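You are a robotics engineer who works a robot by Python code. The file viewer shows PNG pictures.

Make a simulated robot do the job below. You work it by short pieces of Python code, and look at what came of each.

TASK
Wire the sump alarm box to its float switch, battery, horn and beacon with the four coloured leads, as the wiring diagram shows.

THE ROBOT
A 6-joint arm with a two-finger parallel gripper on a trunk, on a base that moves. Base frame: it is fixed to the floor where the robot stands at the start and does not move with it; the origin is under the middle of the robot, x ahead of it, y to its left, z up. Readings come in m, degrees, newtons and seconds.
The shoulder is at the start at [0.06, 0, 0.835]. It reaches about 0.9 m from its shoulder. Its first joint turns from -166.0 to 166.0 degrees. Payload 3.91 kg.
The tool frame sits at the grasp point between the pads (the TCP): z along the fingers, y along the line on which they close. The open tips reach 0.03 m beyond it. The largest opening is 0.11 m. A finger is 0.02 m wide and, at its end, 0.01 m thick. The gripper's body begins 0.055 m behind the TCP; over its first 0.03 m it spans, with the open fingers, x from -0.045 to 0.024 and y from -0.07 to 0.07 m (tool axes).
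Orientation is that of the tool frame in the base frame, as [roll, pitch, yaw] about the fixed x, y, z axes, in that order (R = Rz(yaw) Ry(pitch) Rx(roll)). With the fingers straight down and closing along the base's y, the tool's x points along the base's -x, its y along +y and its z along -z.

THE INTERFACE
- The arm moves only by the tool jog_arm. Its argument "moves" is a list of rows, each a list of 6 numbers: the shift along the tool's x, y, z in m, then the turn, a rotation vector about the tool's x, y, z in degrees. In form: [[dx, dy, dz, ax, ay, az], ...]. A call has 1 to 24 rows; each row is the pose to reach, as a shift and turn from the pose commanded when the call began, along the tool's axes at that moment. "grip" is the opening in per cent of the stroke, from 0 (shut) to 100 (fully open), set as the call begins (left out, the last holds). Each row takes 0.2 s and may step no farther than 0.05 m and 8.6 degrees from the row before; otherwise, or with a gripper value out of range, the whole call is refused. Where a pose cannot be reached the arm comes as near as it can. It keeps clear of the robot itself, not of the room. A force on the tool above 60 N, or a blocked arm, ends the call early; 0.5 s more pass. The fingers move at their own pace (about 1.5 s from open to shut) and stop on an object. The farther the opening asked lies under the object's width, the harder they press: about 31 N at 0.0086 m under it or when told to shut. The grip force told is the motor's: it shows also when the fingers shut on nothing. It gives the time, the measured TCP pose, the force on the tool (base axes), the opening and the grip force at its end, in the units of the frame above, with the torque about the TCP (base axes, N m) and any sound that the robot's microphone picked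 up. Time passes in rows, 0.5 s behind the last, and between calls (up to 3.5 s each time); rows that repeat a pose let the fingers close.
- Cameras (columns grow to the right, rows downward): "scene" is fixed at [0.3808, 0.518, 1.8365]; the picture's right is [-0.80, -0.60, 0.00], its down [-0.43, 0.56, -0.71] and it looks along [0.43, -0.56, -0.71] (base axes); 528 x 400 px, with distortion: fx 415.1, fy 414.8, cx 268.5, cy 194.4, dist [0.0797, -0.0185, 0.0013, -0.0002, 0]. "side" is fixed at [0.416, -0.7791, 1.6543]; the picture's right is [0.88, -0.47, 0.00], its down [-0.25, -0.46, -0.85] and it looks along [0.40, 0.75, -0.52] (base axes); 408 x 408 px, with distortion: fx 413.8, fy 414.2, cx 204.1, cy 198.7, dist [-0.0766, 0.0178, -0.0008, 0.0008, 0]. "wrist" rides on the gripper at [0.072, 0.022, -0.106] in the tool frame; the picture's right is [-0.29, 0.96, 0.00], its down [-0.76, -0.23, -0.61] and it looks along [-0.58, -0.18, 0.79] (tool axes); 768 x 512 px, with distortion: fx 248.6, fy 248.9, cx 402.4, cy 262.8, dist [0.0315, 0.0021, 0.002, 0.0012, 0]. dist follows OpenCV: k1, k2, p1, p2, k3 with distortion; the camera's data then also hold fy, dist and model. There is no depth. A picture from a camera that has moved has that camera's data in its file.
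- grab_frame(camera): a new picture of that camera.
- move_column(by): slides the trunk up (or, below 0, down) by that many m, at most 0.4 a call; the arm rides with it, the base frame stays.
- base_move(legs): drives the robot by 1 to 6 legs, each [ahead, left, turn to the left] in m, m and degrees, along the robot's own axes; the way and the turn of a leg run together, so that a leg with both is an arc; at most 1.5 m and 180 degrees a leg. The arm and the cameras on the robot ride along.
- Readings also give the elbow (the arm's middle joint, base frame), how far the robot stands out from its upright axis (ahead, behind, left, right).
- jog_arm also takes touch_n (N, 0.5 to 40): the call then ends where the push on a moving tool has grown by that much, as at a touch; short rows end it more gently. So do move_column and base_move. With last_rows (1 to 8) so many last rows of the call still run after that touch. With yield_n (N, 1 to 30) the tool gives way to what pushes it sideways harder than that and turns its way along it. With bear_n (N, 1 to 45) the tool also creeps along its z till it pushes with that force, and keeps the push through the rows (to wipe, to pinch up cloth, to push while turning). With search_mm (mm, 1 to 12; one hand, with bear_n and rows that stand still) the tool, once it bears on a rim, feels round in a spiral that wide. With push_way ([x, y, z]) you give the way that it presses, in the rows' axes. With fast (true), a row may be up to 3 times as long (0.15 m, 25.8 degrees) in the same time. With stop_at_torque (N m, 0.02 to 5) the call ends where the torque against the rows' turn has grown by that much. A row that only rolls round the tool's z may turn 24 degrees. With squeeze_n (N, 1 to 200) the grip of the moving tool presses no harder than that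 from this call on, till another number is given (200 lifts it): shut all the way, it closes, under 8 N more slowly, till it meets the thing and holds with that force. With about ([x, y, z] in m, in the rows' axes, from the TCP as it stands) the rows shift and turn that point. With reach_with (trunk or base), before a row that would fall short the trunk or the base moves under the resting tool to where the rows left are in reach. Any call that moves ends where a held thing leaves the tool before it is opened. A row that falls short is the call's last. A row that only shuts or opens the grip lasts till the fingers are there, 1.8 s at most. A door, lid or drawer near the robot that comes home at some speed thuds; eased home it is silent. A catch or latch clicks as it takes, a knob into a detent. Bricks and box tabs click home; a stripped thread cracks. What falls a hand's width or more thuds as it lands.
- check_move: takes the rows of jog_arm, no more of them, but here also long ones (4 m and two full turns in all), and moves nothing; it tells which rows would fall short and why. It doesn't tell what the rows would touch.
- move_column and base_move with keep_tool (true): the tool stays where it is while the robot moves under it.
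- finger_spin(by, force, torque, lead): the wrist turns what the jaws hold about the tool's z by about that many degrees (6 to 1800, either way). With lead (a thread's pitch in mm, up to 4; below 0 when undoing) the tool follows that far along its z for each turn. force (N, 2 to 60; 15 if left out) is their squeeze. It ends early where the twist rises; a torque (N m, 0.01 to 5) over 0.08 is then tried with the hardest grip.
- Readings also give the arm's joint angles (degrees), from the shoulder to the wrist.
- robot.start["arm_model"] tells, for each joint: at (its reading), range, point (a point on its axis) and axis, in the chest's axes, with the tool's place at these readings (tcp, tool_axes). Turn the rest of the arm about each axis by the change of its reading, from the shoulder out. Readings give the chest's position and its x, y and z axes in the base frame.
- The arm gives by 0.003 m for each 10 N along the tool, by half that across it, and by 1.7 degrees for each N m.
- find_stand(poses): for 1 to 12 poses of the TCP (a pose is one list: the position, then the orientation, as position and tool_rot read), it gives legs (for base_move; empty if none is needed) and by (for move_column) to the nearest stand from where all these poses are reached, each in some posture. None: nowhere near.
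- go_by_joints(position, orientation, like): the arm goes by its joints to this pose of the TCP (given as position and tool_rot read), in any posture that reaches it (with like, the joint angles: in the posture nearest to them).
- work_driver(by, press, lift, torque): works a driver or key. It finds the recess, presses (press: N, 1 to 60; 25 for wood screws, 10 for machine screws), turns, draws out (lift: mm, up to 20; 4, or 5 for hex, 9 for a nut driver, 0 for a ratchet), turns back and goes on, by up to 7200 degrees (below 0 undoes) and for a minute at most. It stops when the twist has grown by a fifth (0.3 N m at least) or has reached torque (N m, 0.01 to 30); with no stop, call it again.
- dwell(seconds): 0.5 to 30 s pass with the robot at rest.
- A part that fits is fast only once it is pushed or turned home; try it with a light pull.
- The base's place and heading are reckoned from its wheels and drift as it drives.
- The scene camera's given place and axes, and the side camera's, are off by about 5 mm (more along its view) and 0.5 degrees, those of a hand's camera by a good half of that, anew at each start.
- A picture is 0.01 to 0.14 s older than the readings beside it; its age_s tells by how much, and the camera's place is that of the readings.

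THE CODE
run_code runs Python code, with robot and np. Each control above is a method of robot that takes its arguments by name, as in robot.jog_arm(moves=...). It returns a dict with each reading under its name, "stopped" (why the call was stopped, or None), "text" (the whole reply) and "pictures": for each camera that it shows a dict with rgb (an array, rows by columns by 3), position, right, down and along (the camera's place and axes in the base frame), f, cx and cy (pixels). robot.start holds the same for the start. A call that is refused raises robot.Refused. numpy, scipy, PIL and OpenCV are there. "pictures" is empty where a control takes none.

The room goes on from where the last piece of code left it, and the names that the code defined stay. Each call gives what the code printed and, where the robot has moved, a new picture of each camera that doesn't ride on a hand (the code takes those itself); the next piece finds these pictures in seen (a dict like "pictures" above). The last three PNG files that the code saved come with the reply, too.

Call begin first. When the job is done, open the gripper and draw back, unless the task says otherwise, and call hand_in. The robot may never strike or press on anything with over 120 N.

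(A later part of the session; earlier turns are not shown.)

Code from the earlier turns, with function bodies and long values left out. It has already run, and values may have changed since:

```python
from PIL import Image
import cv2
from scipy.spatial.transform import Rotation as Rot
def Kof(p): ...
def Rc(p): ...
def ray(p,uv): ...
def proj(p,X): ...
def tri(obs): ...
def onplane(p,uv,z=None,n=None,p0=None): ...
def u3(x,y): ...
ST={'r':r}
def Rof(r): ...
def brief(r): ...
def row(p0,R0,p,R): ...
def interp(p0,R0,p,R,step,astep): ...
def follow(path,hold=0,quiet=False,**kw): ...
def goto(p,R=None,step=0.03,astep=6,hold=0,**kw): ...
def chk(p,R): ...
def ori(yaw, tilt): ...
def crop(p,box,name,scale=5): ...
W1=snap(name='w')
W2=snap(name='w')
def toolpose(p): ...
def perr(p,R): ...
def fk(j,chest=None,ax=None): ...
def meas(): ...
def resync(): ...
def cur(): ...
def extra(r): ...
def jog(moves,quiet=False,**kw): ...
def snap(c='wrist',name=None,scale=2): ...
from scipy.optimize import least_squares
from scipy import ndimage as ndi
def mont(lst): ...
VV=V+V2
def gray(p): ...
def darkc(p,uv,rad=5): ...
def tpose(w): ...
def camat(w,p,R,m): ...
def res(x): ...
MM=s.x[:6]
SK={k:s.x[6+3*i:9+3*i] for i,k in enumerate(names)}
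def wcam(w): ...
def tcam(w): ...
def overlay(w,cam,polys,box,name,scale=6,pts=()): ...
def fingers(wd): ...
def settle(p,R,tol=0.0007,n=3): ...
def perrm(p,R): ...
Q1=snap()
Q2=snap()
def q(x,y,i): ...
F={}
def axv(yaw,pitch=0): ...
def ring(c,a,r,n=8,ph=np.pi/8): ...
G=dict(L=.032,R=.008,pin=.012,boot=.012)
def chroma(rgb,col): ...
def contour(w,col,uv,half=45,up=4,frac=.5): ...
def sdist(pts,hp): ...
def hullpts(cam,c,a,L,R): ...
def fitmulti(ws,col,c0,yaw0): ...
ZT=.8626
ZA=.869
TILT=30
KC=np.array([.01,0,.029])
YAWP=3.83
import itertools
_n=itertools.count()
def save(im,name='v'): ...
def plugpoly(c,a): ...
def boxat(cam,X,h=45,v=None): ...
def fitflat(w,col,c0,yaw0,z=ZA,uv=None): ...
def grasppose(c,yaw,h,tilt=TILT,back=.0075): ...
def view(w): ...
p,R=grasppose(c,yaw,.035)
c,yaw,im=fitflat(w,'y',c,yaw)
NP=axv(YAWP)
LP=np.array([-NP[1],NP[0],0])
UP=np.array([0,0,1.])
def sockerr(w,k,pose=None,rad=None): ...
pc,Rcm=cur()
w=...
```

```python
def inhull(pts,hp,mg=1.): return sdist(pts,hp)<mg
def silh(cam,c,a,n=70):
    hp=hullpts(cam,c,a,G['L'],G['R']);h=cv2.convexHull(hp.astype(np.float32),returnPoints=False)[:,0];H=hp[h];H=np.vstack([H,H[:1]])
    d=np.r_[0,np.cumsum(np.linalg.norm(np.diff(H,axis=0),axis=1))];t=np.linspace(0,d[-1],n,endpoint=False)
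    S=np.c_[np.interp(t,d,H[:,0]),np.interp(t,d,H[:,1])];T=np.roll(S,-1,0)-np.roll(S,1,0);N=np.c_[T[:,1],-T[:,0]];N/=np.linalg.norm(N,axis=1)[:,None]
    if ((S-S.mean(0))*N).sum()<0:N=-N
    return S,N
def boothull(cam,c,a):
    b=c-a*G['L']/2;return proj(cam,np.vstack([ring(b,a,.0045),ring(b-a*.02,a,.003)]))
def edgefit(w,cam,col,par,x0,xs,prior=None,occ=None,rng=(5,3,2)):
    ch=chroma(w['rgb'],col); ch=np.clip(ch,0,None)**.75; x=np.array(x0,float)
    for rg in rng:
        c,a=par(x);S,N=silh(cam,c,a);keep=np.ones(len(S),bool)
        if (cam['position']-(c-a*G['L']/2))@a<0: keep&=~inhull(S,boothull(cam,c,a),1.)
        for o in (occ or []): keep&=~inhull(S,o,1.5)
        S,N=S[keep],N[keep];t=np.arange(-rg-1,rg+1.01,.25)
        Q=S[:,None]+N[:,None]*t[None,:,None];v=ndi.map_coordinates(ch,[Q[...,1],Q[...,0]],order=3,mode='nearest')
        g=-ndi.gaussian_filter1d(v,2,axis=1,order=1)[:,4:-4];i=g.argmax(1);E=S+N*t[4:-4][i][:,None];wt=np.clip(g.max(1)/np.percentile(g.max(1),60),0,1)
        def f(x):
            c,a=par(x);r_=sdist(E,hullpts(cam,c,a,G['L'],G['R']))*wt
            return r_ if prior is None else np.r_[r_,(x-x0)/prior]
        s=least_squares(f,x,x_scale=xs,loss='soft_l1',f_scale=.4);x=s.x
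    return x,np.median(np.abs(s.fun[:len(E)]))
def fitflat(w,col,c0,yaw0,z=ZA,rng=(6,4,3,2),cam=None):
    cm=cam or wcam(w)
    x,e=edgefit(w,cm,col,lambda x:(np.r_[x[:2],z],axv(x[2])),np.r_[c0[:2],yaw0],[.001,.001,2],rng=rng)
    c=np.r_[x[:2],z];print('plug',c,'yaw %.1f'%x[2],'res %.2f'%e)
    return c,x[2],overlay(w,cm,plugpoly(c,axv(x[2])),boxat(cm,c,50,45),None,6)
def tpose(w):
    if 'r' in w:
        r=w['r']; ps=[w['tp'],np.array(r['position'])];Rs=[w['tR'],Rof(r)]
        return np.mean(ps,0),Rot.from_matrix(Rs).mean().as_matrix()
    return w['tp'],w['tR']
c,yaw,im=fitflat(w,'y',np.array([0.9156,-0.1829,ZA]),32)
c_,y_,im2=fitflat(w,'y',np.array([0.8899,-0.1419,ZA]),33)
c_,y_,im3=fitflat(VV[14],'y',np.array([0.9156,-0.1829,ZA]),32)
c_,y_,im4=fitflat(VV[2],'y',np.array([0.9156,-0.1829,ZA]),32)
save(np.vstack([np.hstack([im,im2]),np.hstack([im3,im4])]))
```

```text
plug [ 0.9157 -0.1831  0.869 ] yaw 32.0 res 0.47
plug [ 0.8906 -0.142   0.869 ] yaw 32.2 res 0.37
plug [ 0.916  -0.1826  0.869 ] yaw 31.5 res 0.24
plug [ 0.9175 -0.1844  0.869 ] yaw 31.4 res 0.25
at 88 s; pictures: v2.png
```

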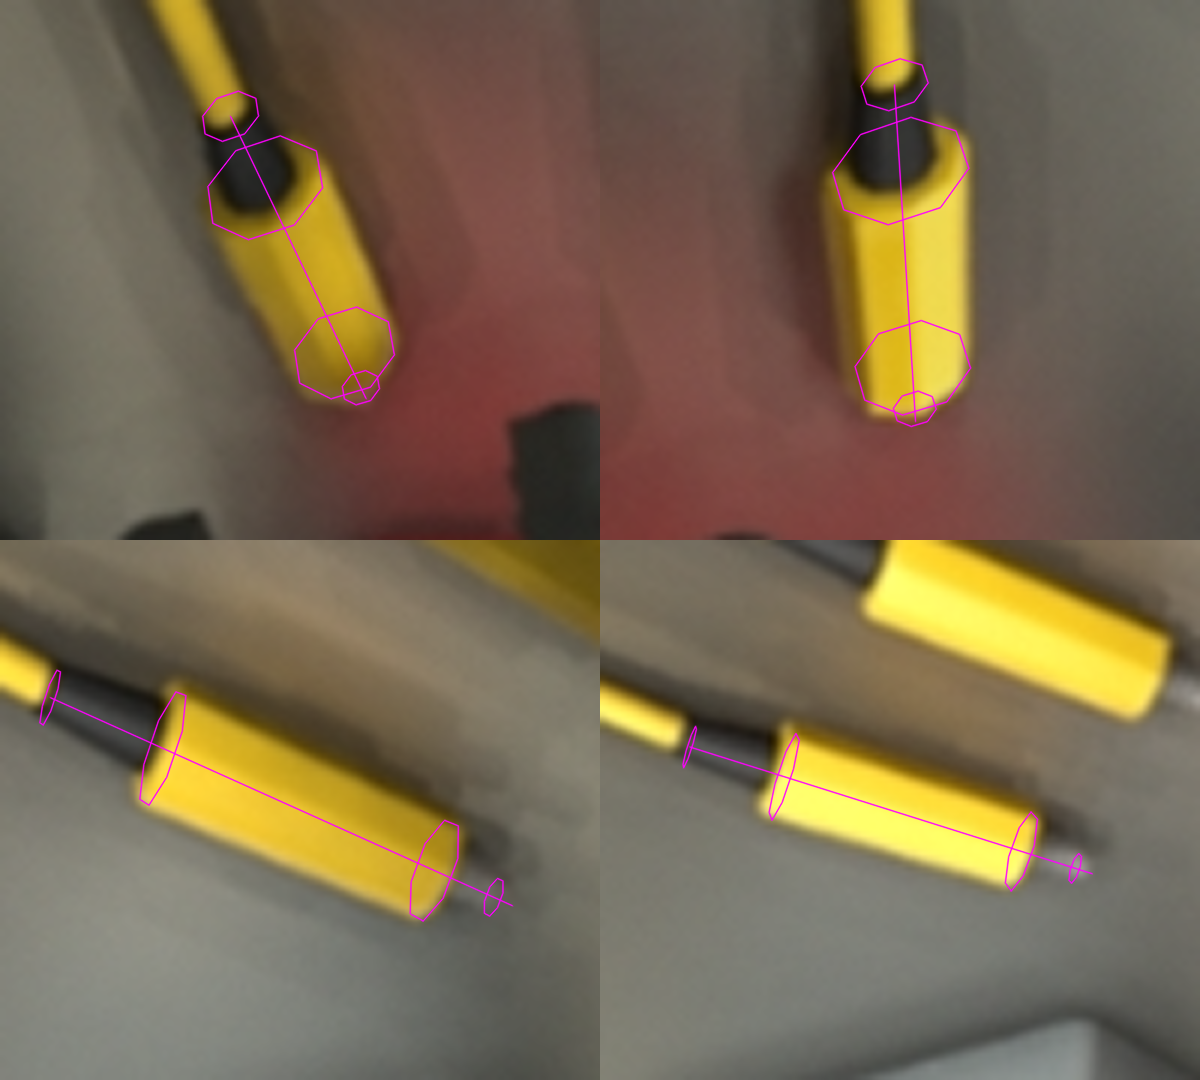

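```python
G.update(L=.030,R=.0068)
def wait(t=.6):
    r=robot.dwell(seconds=t);ST['r']=r;return r
def lowest():
    p,R=meas();return (p+R@KC)[2]-ZT
c,yaw=np.array([0.9158,-0.1829,ZA]),31.8
p,R=grasppose(c,yaw,.007); goto(p,R,step=.01,hold=3); print('low',lowest())
p2,R=grasppose(c,yaw,-.006); r=goto(p2,R,step=.001,touch_n=3); print('low',lowest())
r=wait();print(brief(r),r['mean force'],'low',lowest())
w=snap(); c,yaw,im=fitflat(w,'y',c,yaw,rng=(3,2)); save(im)
```

```text
t88.8 p[0.9042, -0.1898, 0.8979] rot[-179.7, 30.1, -148.3] F[0.1, 0.0, -0.6] T[0.02, 0.0, -0.01] w0.0310 gf0.1 j[22.5, 64.2, 0.0, 40.5, 28.0, 59.5, -65.2]  [0.3, 0.04, 0.04]
low 0.005955305632537988
t91.4 p[0.9051, -0.19, 0.8899] rot[-179.9, 30.1, -148.5] F[0.1, -0.1, 1.1] T[0.0, 0.01, -0.03] w0.0305 gf0.1 j[22.5, 64.8, 0.0, 40.7, 28.2, 58.9, -65.6] STOP stopped in row 11: the force on the tool changed by as much as was asked; the commanded pose now lies on the row's line, as far along as the tool got  stopped in row 11: the force on the tool changed by as much as was asked; the commanded pose now lies on the row's line, as far along as the tool got
low -0.002264186740350338
t92.0 p[0.9046, -0.19, 0.8899] rot[-179.8, 30.1, -148.5] F[0.3, 0.0, 0.2] T[0.04, 0.01, 0.01] w0.0308 gf0.0 j[22.5, 64.7, 0.0, 40.9, 28.3, 58.8, -65.7]  [0.19, -0.22, 0.43] low -0.0022463134097756576
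plug [ 0.9113 -0.1847  0.869 ] yaw 31.4 res 0.15
at 92 s; pictures: scene, side, v3.png
```

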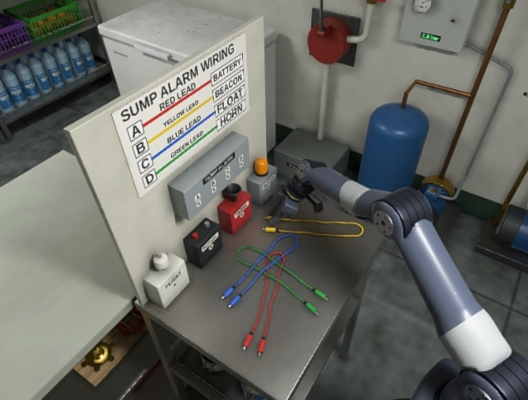

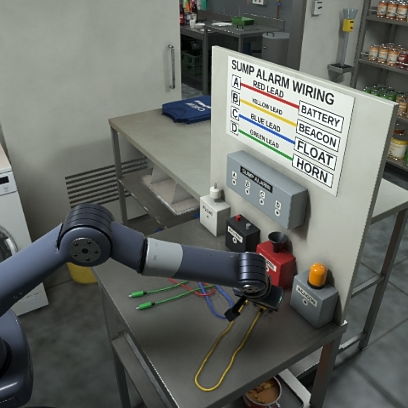

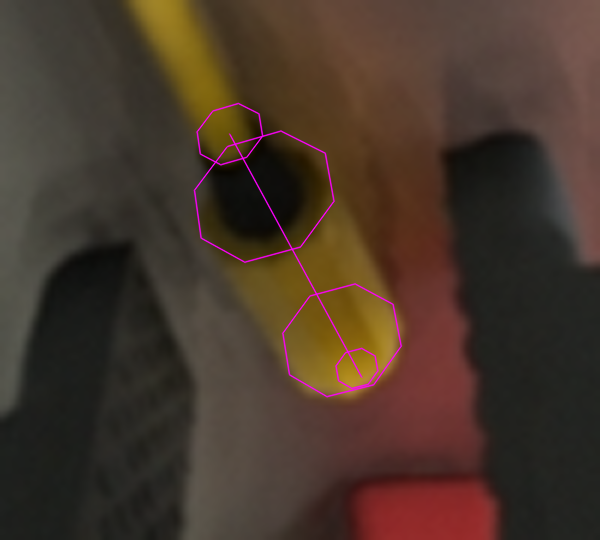

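```python
for k in ('beac','batt','float'):
    e,uv=sockerr(w,k);print(k,uv,'lat %.1f up %.1f'%(e@LP*1e3,e@UP*1e3))
print(w['tp'],w['r']['position'],cur()[0])
pc,Rcm=cur()
for dz in (.001,.002,.003):
    goto(pc+[0,0,dz],Rcm,hold=3,quiet=True); w=snap(); e,uv=sockerr(w,'beac'); e2,_=sockerr(w,'beac',(pc,Rcm))
    print(dz,'low',lowest(),'up %.1f'%(e@UP*1e3),'moved %.1f'%(-e2@UP*1e3),ST['r'].get('mean force')); fitflat(w,'y',c,yaw,rng=(3,2))
save(view(w))
```

```text
beac [281.6547 335.4197] lat -0.2 up -1.1
batt [605.5192 300.    ] lat -7.2 up -2.0
float [719.7611 290.9376] lat -0.7 up -0.8
[ 0.9035 -0.1887  0.891 ] [0.9046, -0.19, 0.8899] [ 0.9045 -0.1894  0.8904]
0.001 low -5.733770902782709e-05 up 0.1 moved 1.4 [0.31, -0.21, 0.25]
plug [ 0.9124 -0.184   0.869 ] yaw 31.5 res 0.16
0.002 low 0.0013073784367558794 up 1.8 moved 1.9 [0.07, -0.2, 0.26]
plug [ 0.9134 -0.1846  0.869 ] yaw 31.6 res 0.19
0.003 low 0.003019268477109538 up 3.8 moved 1.8 [-0.18, -0.17, 0.1]
plug [ 0.9143 -0.1831  0.869 ] yaw 31.8 res 0.19
at 95 s; pictures: scene, side, v4.png
```

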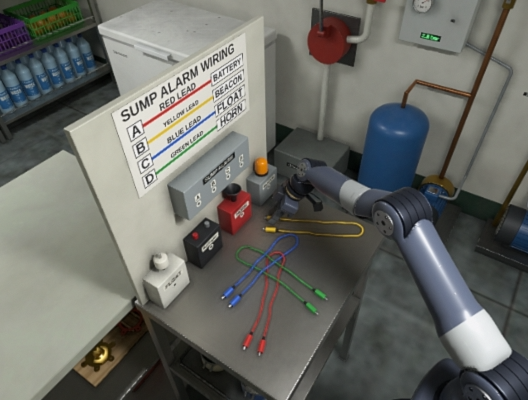

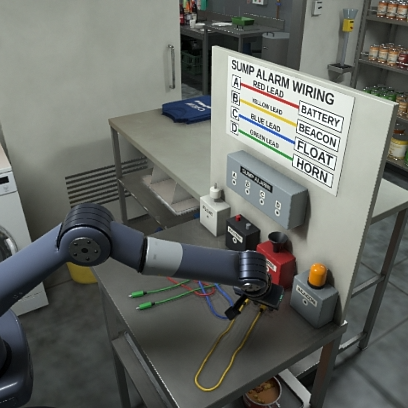

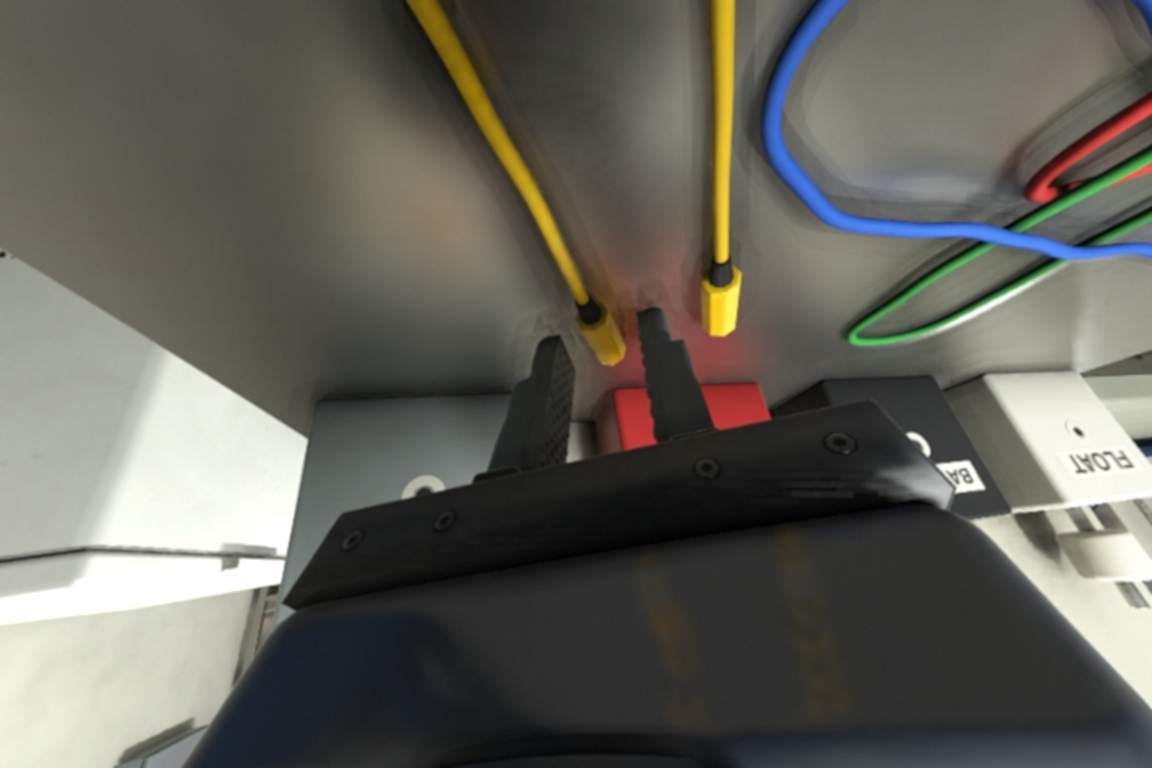

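```python
goto(pc+[0,0,.001],Rcm,hold=3,quiet=True)
w0=snap()
r=jog([[0]*6]*5,grip=0); w1=snap()
pg,Rg=cur()
A0=ori(0,TILT).T@np.array([1.,0,0]); U0=ori(0,TILT).T@UP   # plug axis and 'up' in the tool frame
goto(pg+[0,0,.03],Rg,step=.008,hold=2); w2=snap()
def fingocc(cam,wd):
    out=[]
    for sg in (1,-1):
        out.append(proj(cam,[[x,sg*(wd/2+t),z] for x in (-.01,.01) for t in (0,.01) for z in (.029,-.03)]))
    return out
def inhand(w,col,x0=(.0075,.0065,0.,0.,0.),prior=(.004,.002,.0007,3.,1.5),rng=(4,3,2)):
    # along, up (from the lowest finger corner), side, pitch, yaw
    cm=tcam(w); wd=w['r']['grip_width']
    def par(x):
        a=ori(0,TILT).T@axv(x[4],x[3]); return KC+A0*x[0]+U0*x[1]+np.array([0,x[2],0]),a
    x,e=edgefit(w,cm,col,par,np.array(x0),[.001,.001,.001,2,2],prior=np.array(prior)/.4,occ=fingocc(cm,wd+.001),rng=rng)
    c,a=par(x);tip=c+a*(G['L']/2+G['pin'])
    print('inhand along %.1f up %.1f side %.1f pitch %.1f yaw %.1f res %.2f'%(*(x[:3]*1e3),*x[3:],e),'tip rel',np.round([(tip-KC)@A0*1e3,(tip-KC)@U0*1e3,tip[1]*1e3],1))
    return x,tip,a,overlay(w,cm,plugpoly(c,a),(365,190,445,265),None,8)
ims=[]
for w in (w1,w2):
    x,tip,a,im=inhand(w,'y'); ims.append(np.vstack([im,overlay(w,tcam(w),[],(365,190,445,265),None,8)]))
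save(np.hstack(ims)); save(view(w2))
```

```text
t97.2 p[0.905, -0.1876, 0.8924] rot[-179.8, 29.9, -148.4] F[-0.5, 0.4, 0.5] T[-0.01, -0.04, 0.01] w0.0125 gf30.9 j[22.4, 64.7, 0.0, 40.6, 28.1, 59.0, -65.4]  [0.11, 0.21, 0.12]
t98.9 p[0.9049, -0.1883, 0.9228] rot[-179.8, 29.9, -148.4] F[-0.1, 0.0, -0.8] T[0.0, 0.02, 0.03] w0.0125 gf30.3 j[22.4, 62.7, 0.0, 39.0, 27.2, 62.3, -63.5]  [-0.01, 0.17, 0.12]
inhand along 4.8 up 6.2 side 0.1 pitch 1.4 yaw -0.7 res 0.07 tip rel [29.8  6.8 -0.1]
inhand along 6.1 up 6.0 side -0.2 pitch -0.4 yaw -0.5 res 0.10 tip rel [31.1  5.9 -0.5]
at 99 s; pictures: scene, side, v5.png, v6.png
```

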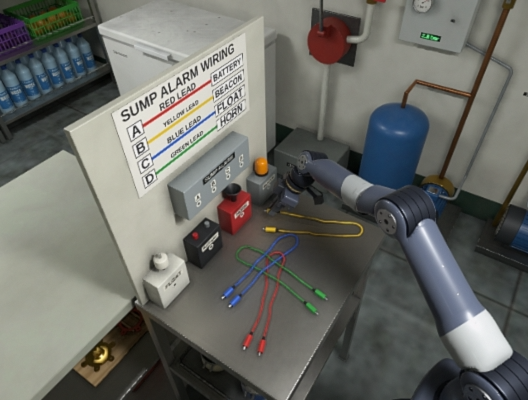

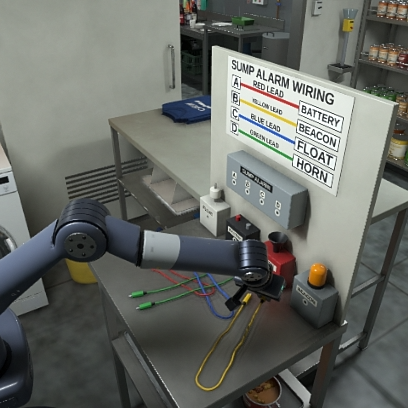

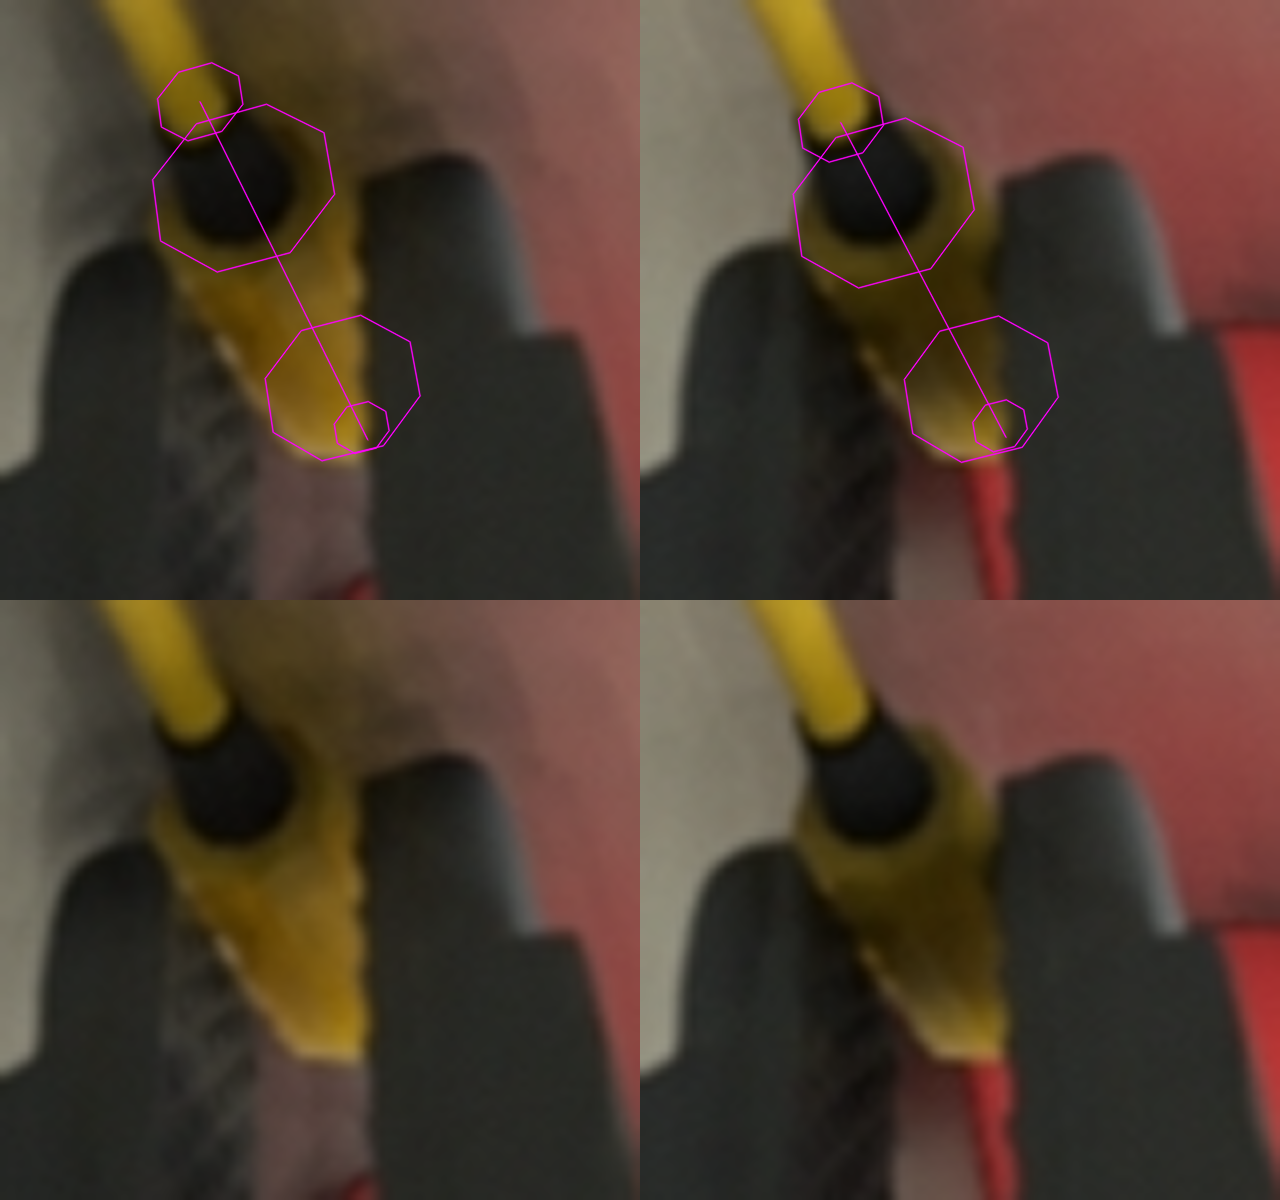

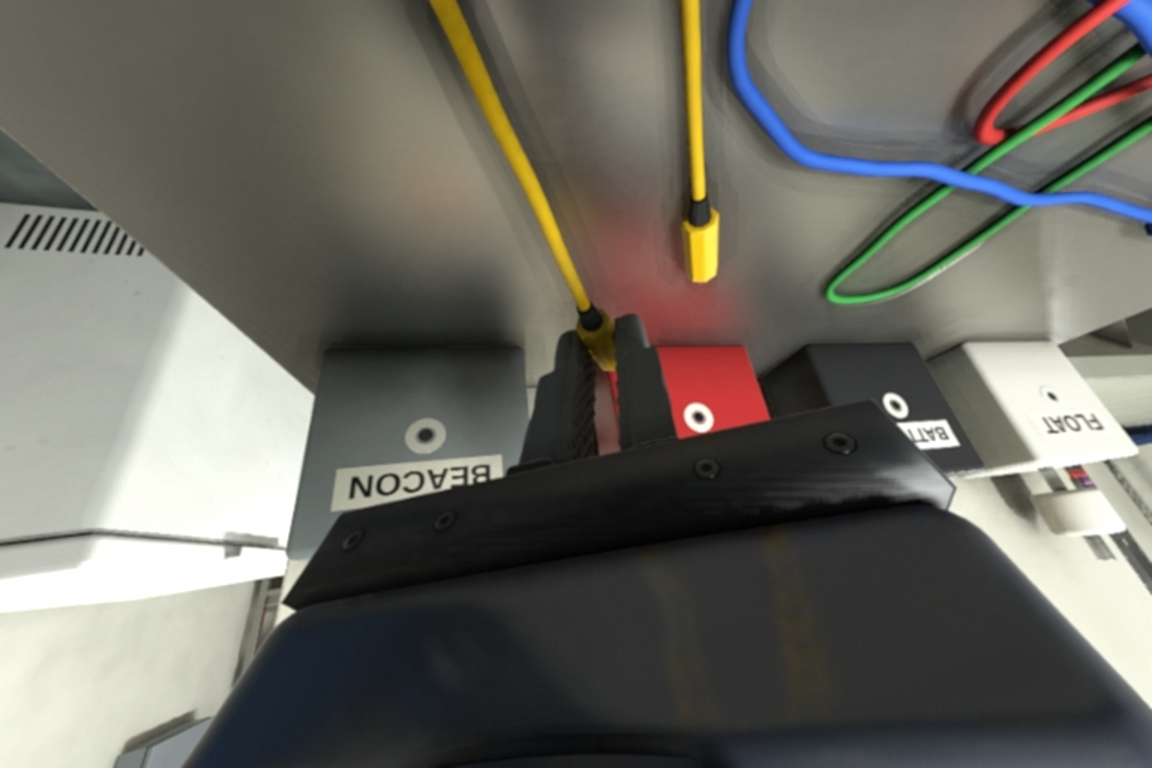

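```python
def tippose(k,tip,d,lat=0,up=0,yaw=YAWP,tilt=TILT):
    R=ori(yaw,tilt); return SK[k]+NP*d+LP*lat+UP*up-R@tip,R
TIP=KC+A0*.0312+U0*.0061
def tipnow(k,tip=None):
    p,R=meas(); e=p+R@(TIP if tip is None else tip)-SK[k]; return np.round(np.array([e@NP,e@LP,e@UP])*1e3,1)
p,R=tippose('beac',TIP,-.04,up=.005); goto(p,R,step=.015,astep=4,quiet=True)
p,R=tippose('beac',TIP,-.015,lat=.004,up=-.002); goto(p,R,step=.008,hold=5); w=snap()
print(tipnow('beac'))
for k in ('beac','horn','batt'):
    print(k,proj(wcam(w),SK[k]))
x,tip,a,im=inhand(w,'y')
save(overlay(w,wcam(w),[ring(SK['beac'],NP,.008,24),ring(SK['beac'],NP,.003,16)],(365,190,445,285),None,8)); save(view(w))
```

```text
t103.1 p[0.9299, -0.2559, 0.9361] rot[179.7, 30.2, -175.9] F[0.9, 0.7, 0.3] T[0.02, 0.01, -0.01] w0.0125 gf30.6 j[23.8, 65.9, 0.0, 30.6, 16.4, 57.4, -33.7]  [0.37, -0.13, 0.01]
[-15.3   4.3  -0.6]
beac [[410.0901 254.839 ]]
horn [[631.9401 199.444 ]]
batt [[1019.2012  103.4945]]
inhand along 4.6 up 6.6 side -0.1 pitch -1.2 yaw -1.1 res 0.18 tip rel [29.6  6.1 -0.5]
at 103 s; pictures: scene, side, v7.png, v8.png
```

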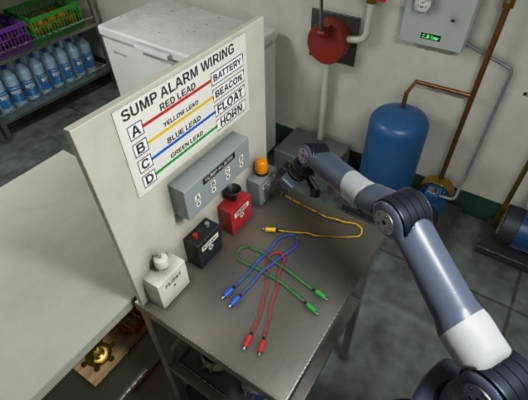

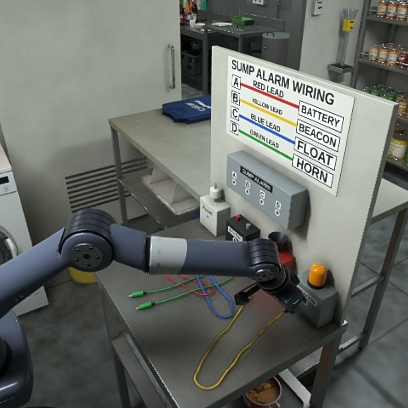

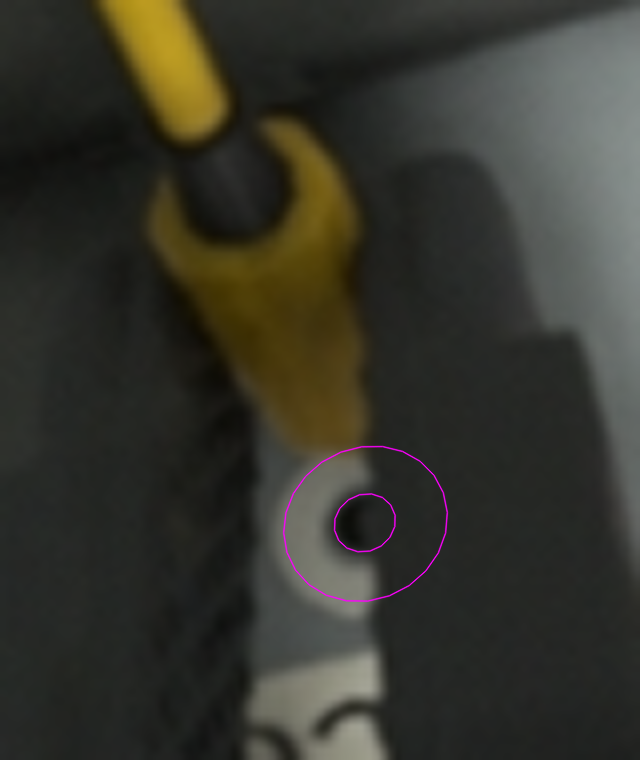

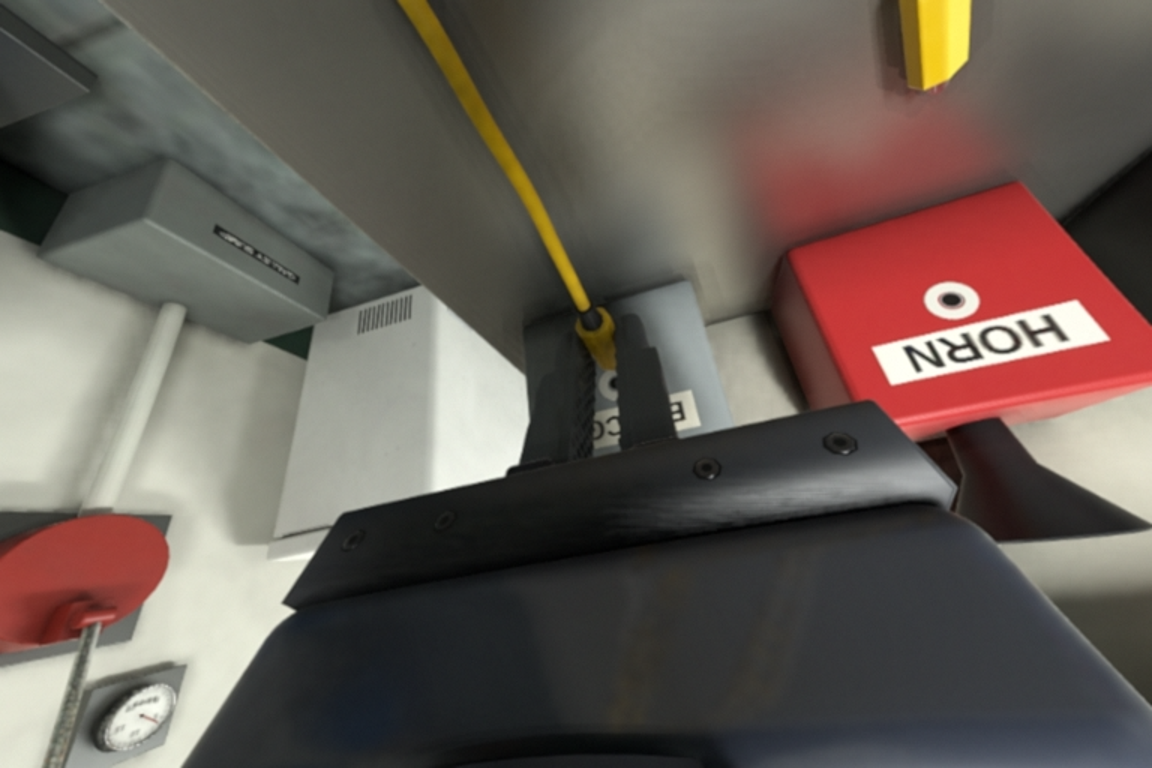

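```python
def holefit(w,k,cam):
    # dark centre within the finger gap
    uv0=proj(cam,SK[k])[0]; uv=darkc(w,uv0,rad=4.6)
    return onplane(cam,uv,n=NP,p0=SK[k])-SK[k],uv
def look(k,show=True):
    p,R=tippose(k,TIP,-.010,lat=.0095,up=-.005); goto(p,R,step=.006,hold=5,quiet=True); w=snap()
    cam=camat(w,*cur(),MM); e,uv=holefit(w,k,cam); e2,_=holefit(w,k,wcam(w))
    print('offset by command: lat %.1f up %.1f; by readings: lat %.1f up %.1f'%(e@LP*1e3,e@UP*1e3,e2@LP*1e3,e2@UP*1e3),'along by readings',tipnow(k))
    im=overlay(w,cam,[ring(SK[k]+e,NP,.008,24),ring(SK[k]+e,NP,.003,16)],(365,190,445,285),None,6)
    if show: save(im)
    return e
def push(k,e,d0=-.003,d1=.012,f=5,lat=0,up=0,step=.001):
    if d0 is not None:
        p,R=tippose(k,TIP,d0,lat=e@LP+lat,up=e@UP+up); goto(p,R,step=.004,hold=4,quiet=True); print('before',tipnow(k),ST['r'].get('mean force'))
    p,R=tippose(k,TIP,d1,lat=e@LP+lat,up=e@UP+up); r=goto(p,R,step=step,touch_n=f); print('after',tipnow(k))
    r=wait(); print('rest',tipnow(k),r['mean force'],r['wrist_torque'],extra(r))
e=look('beac'); push('beac',e)
w=snap(); x,tip,a,im=inhand(w,'y'); save(im)
```

```text
offset by command: lat -0.7 up -1.2; by readings: lat 0.2 up -0.3 along by readings [-9.2 10.3 -4.5]
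before [-2.8 -0.1 -1. ] [0.06, 0.02, -0.36]
t108.8 p[0.9493, -0.2585, 0.9365] rot[179.8, 29.9, -175.8] F[0.1, 0.2, -0.1] T[0.02, -0.03, -0.04] w0.0125 gf30.8 j[23.4, 71.1, 0.0, 20.0, 15.3, 62.8, -31.5] STOP stopped in row 10: the force on the tool changed by as much as was asked; the commanded pose now lies on the row's line, as far along as the tool got  stopped in row 10: the force on the tool changed by as much as was asked; the commanded pose now lies on the row's line, as far along as the tool got
after [ 3.5 -0.3 -0.7]
rest [ 3.5 -0.3 -0.7] [0.62, -0.37, -0.24] [-0.01, -0.04, -0.02] []
inhand along 5.1 up 6.5 side 0.1 pitch 0.0 yaw -0.1 res 0.08 tip rel [30.1  6.5  0. ]
at 109 s; pictures: scene, side, v9.png, v10.png
```

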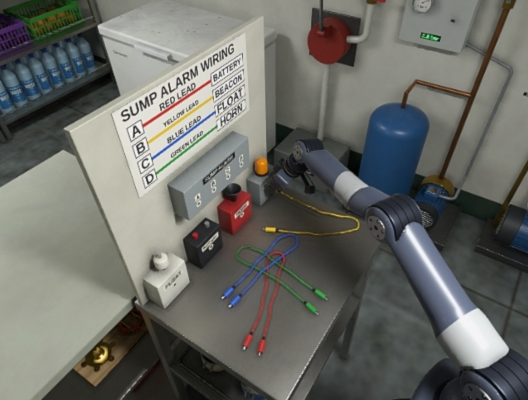

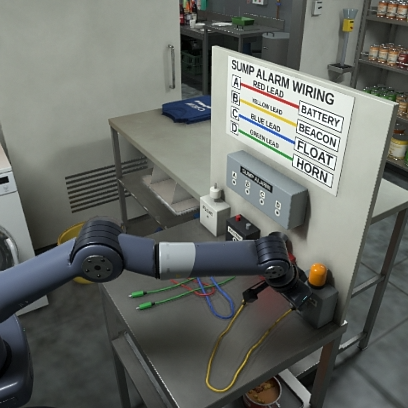

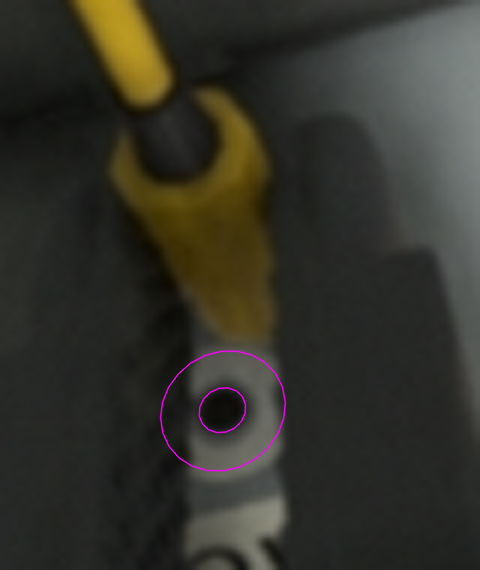

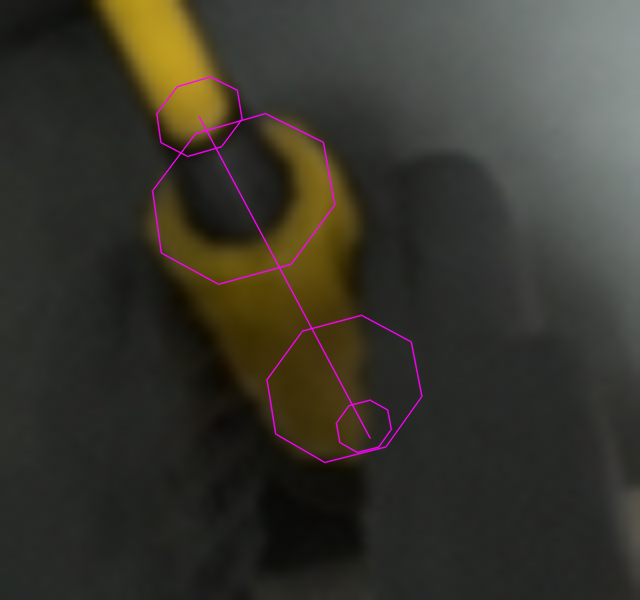

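```python
def steps(k,n,fmax=16,dz=.001):
    for i in range(n):
        pc,Rcm=cur(); r=jog([row(pc,Rcm,pc+NP*dz,Rcm)]*3,quiet=True); F=np.array(r['mean force'])
        print(i,tipnow(k),'F along %.1f lat %.1f up %.1f'%(F@NP,F@LP,F@UP),r['wrist_torque'],r['grip_width'])
        if abs(F@NP)>fmax: break
steps('beac',8)
w=snap(); x,tip,a,im=inhand(w,'y'); save(im)
crop(snap('side'),(280,250,350,330),'s%d'%next(_n),10)
```

```text
0 [ 3.9  0.3 -0.1] F along -2.1 lat 1.2 up 0.5 [0.03, -0.01, 0.03] 0.0125
1 [ 3.7  0.8 -0.7] F along -4.1 lat 0.5 up 0.9 [-0.03, 0.11, 0.01] 0.0125
2 [ 6.2  0.2 -0.2] F along -7.4 lat 1.5 up 0.5 [0.01, 0.14, 0.06] 0.0125
3 [ 6.2  0.2 -0.2] F along -7.1 lat 1.4 up 0.7 [0.05, 0.11, 0.06] 0.0125
4 [ 5.7  0.2 -0.1] F along -9.8 lat 2.2 up 0.3 [0.06, 0.23, 0.07] 0.0125
5 [ 5.7  0.2 -0.1] F along -9.7 lat 2.3 up 0.5 [0.03, 0.21, 0.09] 0.0125
6 [ 6.2  0.2 -0.2] F along -11.9 lat 2.8 up 1.9 [0.01, 0.23, 0.11] 0.0125
7 [ 8.   0.5 -0.8] F along -9.3 lat 1.6 up 1.7 [0.01, 0.16, 0.01] 0.0125
inhand along 4.9 up 6.6 side 0.1 pitch 0.2 yaw -0.1 res 0.04 tip rel [29.9  6.6  0. ]
at 115 s; pictures: scene, side, v11.png, s12.png
```

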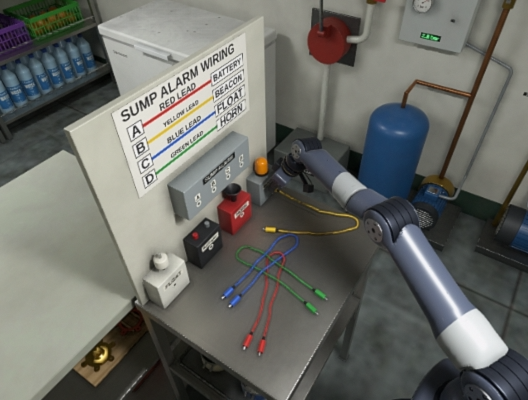

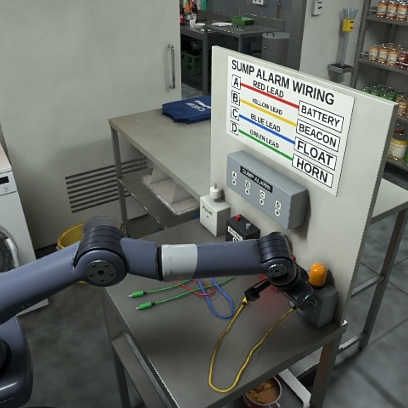

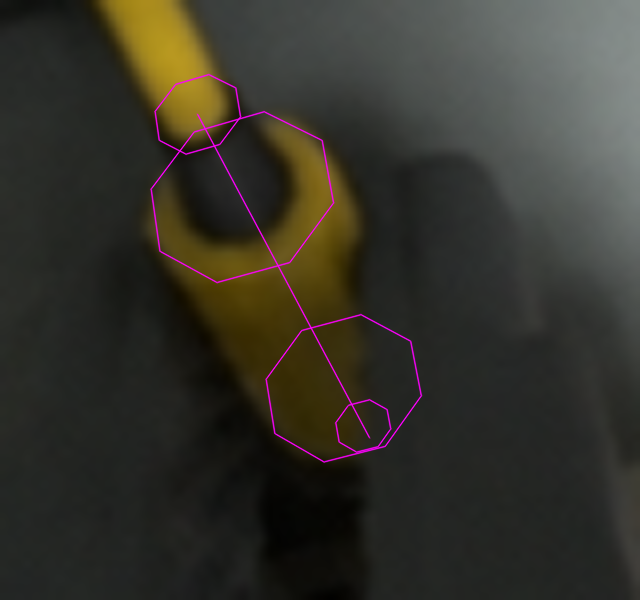

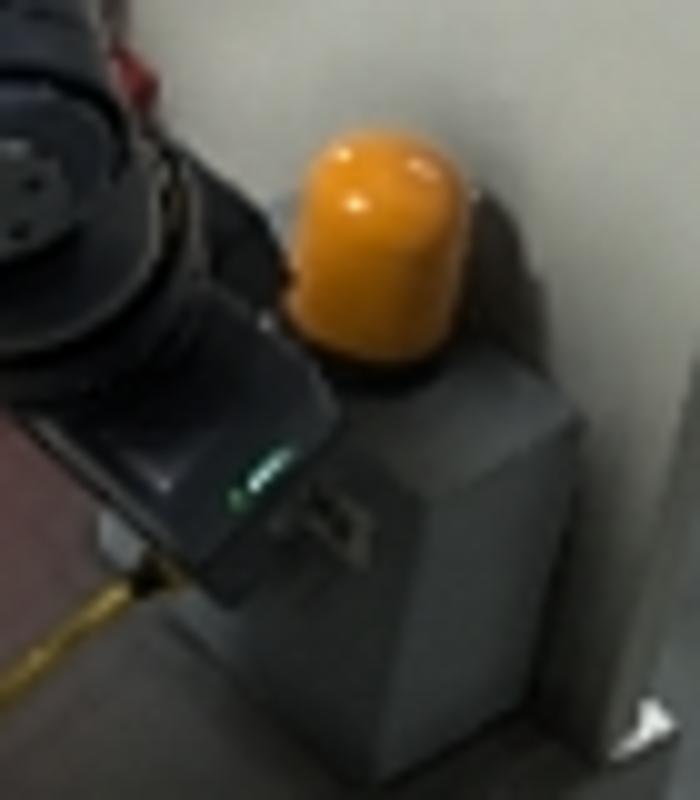

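```python
steps('beac',10,fmax=19)
w=snap(); x,tip,a,im=inhand(w,'y'); print(ST['r']['text'])
```

```text
t115.7 p[0.9566, -0.2576, 0.9366] rot[179.6, 29.3, -176.0] F[-9.7, 1.3, 0.6] T[0.04, 0.2, 0.06] w0.0125 gf30.4 j[23.1, 74.1, 0.0, 13.9, 14.6, 66.3, -30.2]  [-8.96, 1.76, 0.93] heard: snap
0 [10.4  0.6 -0.3] F along -8.8 lat 2.4 up 0.9 [0.04, 0.2, 0.06] 0.0125
1 [10.2  0.7 -0.2] F along -12.1 lat 2.1 up 1.1 [0.07, 0.3, 0.05] 0.0125
2 [10.6 -0.  -0.3] F along -12.9 lat 2.3 up 0.2 [0.02, 0.31, 0.08] 0.0125
3 [10.4  1.  -0.8] F along -15.6 lat 3.2 up 0.6 [0.04, 0.33, 0.04] 0.0125
4 [10.4  1.  -0.9] F along -16.2 lat 3.0 up 0.6 [0.08, 0.37, 0.05] 0.0125
5 [10.2  0.3 -1. ] F along -19.7 lat 4.7 up 1.2 [0.06, 0.45, 0.05] 0.0125
inhand along 4.7 up 6.5 side -0.0 pitch -0.2 yaw -0.8 res 0.14 tip rel [29.7  6.4 -0.4]
time: 119.2
position: [0.9571, -0.2577, 0.9367]
tool_rot: [179.4, 28.6, -175.9]
force: [-19.8, 2.6, 1.7]
mean force: [-19.97, 3.38, 1.18]
wrist_torque: [0.06, 0.45, 0.05]
grip_width: 0.0125
grip_force: 29.8
joint angles: [23.0, 75.6, 0.0, 10.8, 14.2, 68.6, -29.6]
elbow: [0.548, -0.1323, 1.1233]
joints allow a turn about the tool's z of: [200.0, -140.0]
trunk travel left (down, up): [-0.446, 0.144]
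robot x, y, heading: [0.1705, -0.0038, -0.0]
stands out: [0.809, 0.296, 0.296, 0.32]
chest position: [0.1703, 0.0013, 1.0044]
chest axes: [[1.0, -0.0011, 0.0003], [0.0011, 1.0, -0.0001], [-0.0003, 0.0001, 1.0]]
at 119 s; pictures: scene, side
```

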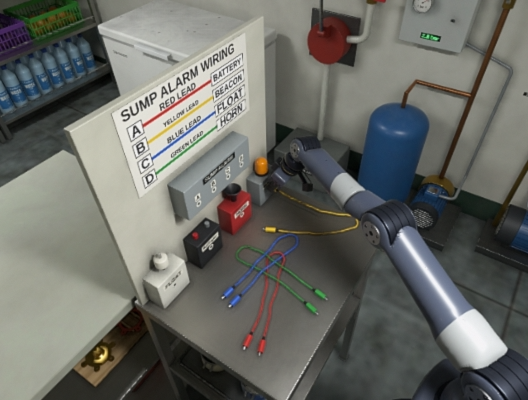

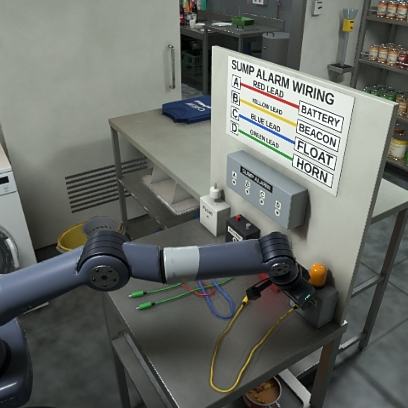

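```python
def ease(k,target=2.0):
    # back off until the tool pulls lightly
    for i in range(8):
        F=np.array(ST['r'].get('mean force',ST['r']['force']))@NP
        if F>target-.8: break
        d=min(.004,max(.0007,(target-F)*.0004))
        pc,Rcm=cur(); r=jog([row(pc,Rcm,pc-NP*d,Rcm)]*4,quiet=True); F=np.array(r['mean force'])
        print(' ease',tipnow(k),'F along %.1f lat %.1f up %.1f'%(F@NP,F@LP,F@UP))
def release(k,g=26):
    pc,Rcm=cur(); jog([row(pc,Rcm,pc+NP*.0007,Rcm)]*2,quiet=True)
    jog([[0]*6]*2,grip=g)
    pc,Rcm=cur(); goto(pc-NP*.008+UP*.02,Rcm,step=.007,quiet=True); goto(pc-NP*.035+UP*.05,Rcm,step=.015,hold=2)
ease('beac'); release('beac')
w=snap(); k='beac'
save(overlay(w,wcam(w),plugpoly(SK[k]-NP*G['L']/2,NP),boxat(wcam(w),SK[k],60,60),None,6))
crop(snap('side'),(280,250,350,330),'s%d'%next(_n),10)
```

```text
ease [10.3  1.1 -0.4] F along -8.7 lat 1.7 up 0.8
 ease [10.6  0.3 -0.8] F along 0.3 lat -0.5 up -0.1
 ease [10.2  0.9 -0.2] F along 3.4 lat 0.7 up -0.2
t123.2 p[0.9564, -0.2579, 0.9367] rot[179.8, 30.0, -175.9] F[0.4, -0.2, 0.8] T[0.0, 0.04, -0.01] w0.0285 gf0.0 j[23.1, 72.9, 0.0, 16.3, 15.0, 64.5, -30.7]  [0.45, 0.09, -0.12]
t125.5 p[0.9208, -0.2618, 0.987] rot[179.8, 30.0, -175.9] F[-0.4, -0.2, 0.4] T[-0.04, 0.01, 0.03] w0.0285 gf0.1 j[24.6, 62.7, 0.0, 28.0, 15.9, 63.5, -32.7]  [-0.19, 0.1, 0.39]
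at 126 s; pictures: scene, side, v13.png, s14.png
```

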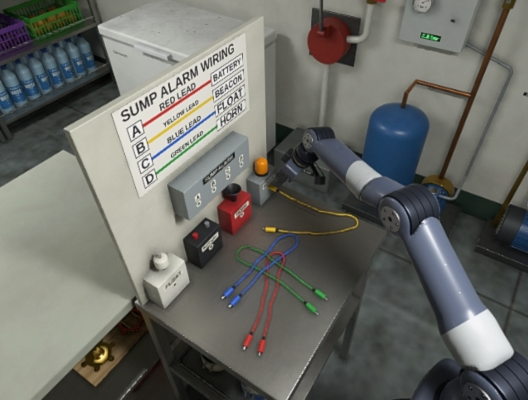

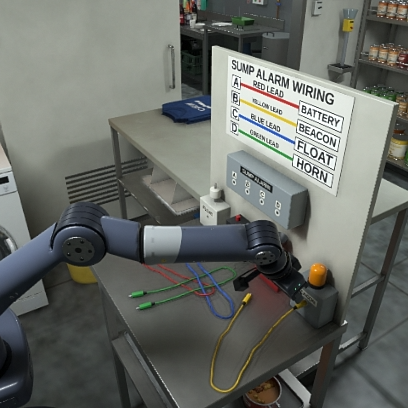

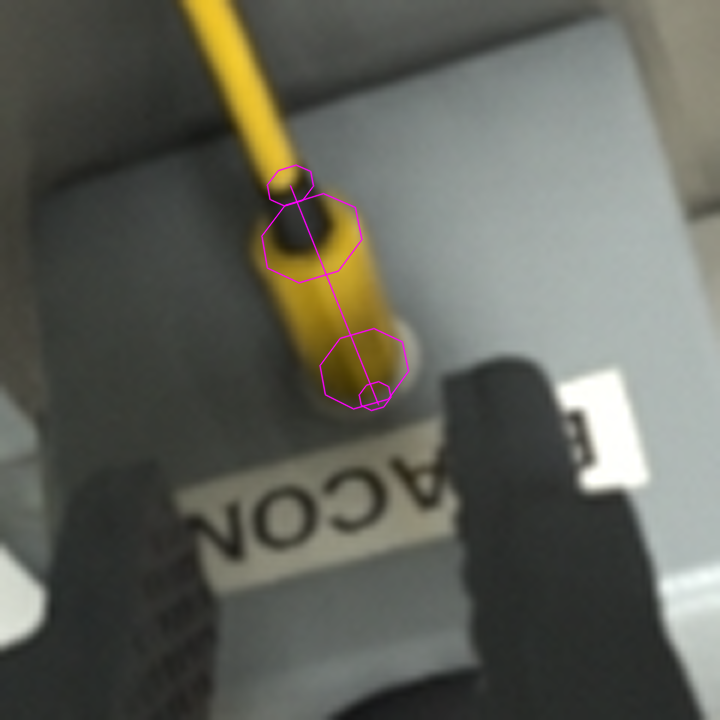

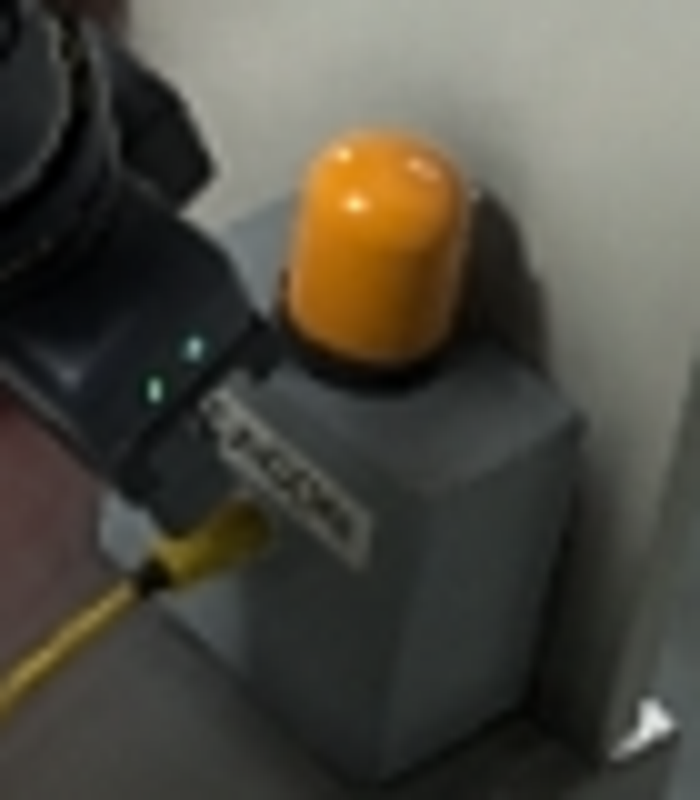

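```python
ZA=.8687
def hover(col,c,yaw,g=22,via=.07):
    p,R=grasppose(c,yaw,.030)
    pc,Rcm=cur()
    goto(np.r_[p[:2],max(p[2]+via,0)],R,step=.025,astep=7,grip=g,quiet=True); goto(p,R,step=.02,hold=5)
    w=snap(); c,yaw,im=fitflat(w,col,c,yaw,z=ZA); save(im); save(view(w)); return c,yaw
def grab(col,c,yaw,back=.0085,lift=.03):
    p,R=grasppose(c,yaw,.005,back=back); goto(p,R,step=.008,hold=4,quiet=True)
    p2,R=grasppose(c,yaw,-.007,back=back); r=goto(p2,R,step=.001,touch_n=3,quiet=True); lo=lowest(); print('low %.4f'%lo)
    if not r['stopped'] or lo>.0015: print('odd touch'); return None
    pc,Rcm=cur(); goto(pc+[0,0,.001],Rcm,hold=2,quiet=True)
    r=jog([[0]*6]*4,grip=0)
    pc,Rcm=cur(); goto(pc+[0,0,lift],Rcm,step=.008,hold=2); w=snap()
    x,tip,a,im=inhand(w,col,x0=(back-.0015,.0063,0.,0.,0.)); save(np.hstack([im,overlay(w,tcam(w),[],(365,190,445,265),None,8)])); return tip
_ex=extra
def extra(r): return [l for l in _ex(r) if not l.startswith('stopped in row')]
def brief(r):
    return 't%.1f p%s rot%s F%s w%.4f gf%.0f j%s %s'%(r['time'],r['position'],r['tool_rot'],r['force'],r['grip_width'],r['grip_force'],r['joint angles'],('STOP '+str(r['stopped'])[:62]) if r['stopped'] else '')
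c,yaw=np.array([0.8466,0.1028,ZA]),91
goto([0.85,-0.2,1.02],quiet=True)
chk(*grasppose(c,yaw,0))
c,yaw=hover('b',c,yaw)
```

```text
every row is in reach
t132.3 p[0.8496, 0.0905, 0.9224] rot[-179.8, 30.0, -89.0] F[0.0, 0.3, -0.8] w0.0245 gf0 j[1.2, 59.8, 0.0, 44.8, 30.7, 78.1, -99.4]  [0.11, -0.2, -0.25]
plug [0.8474 0.1019 0.8687] yaw 87.6 res 0.28
at 132 s; pictures: scene, side, v15.png, v16.png
```

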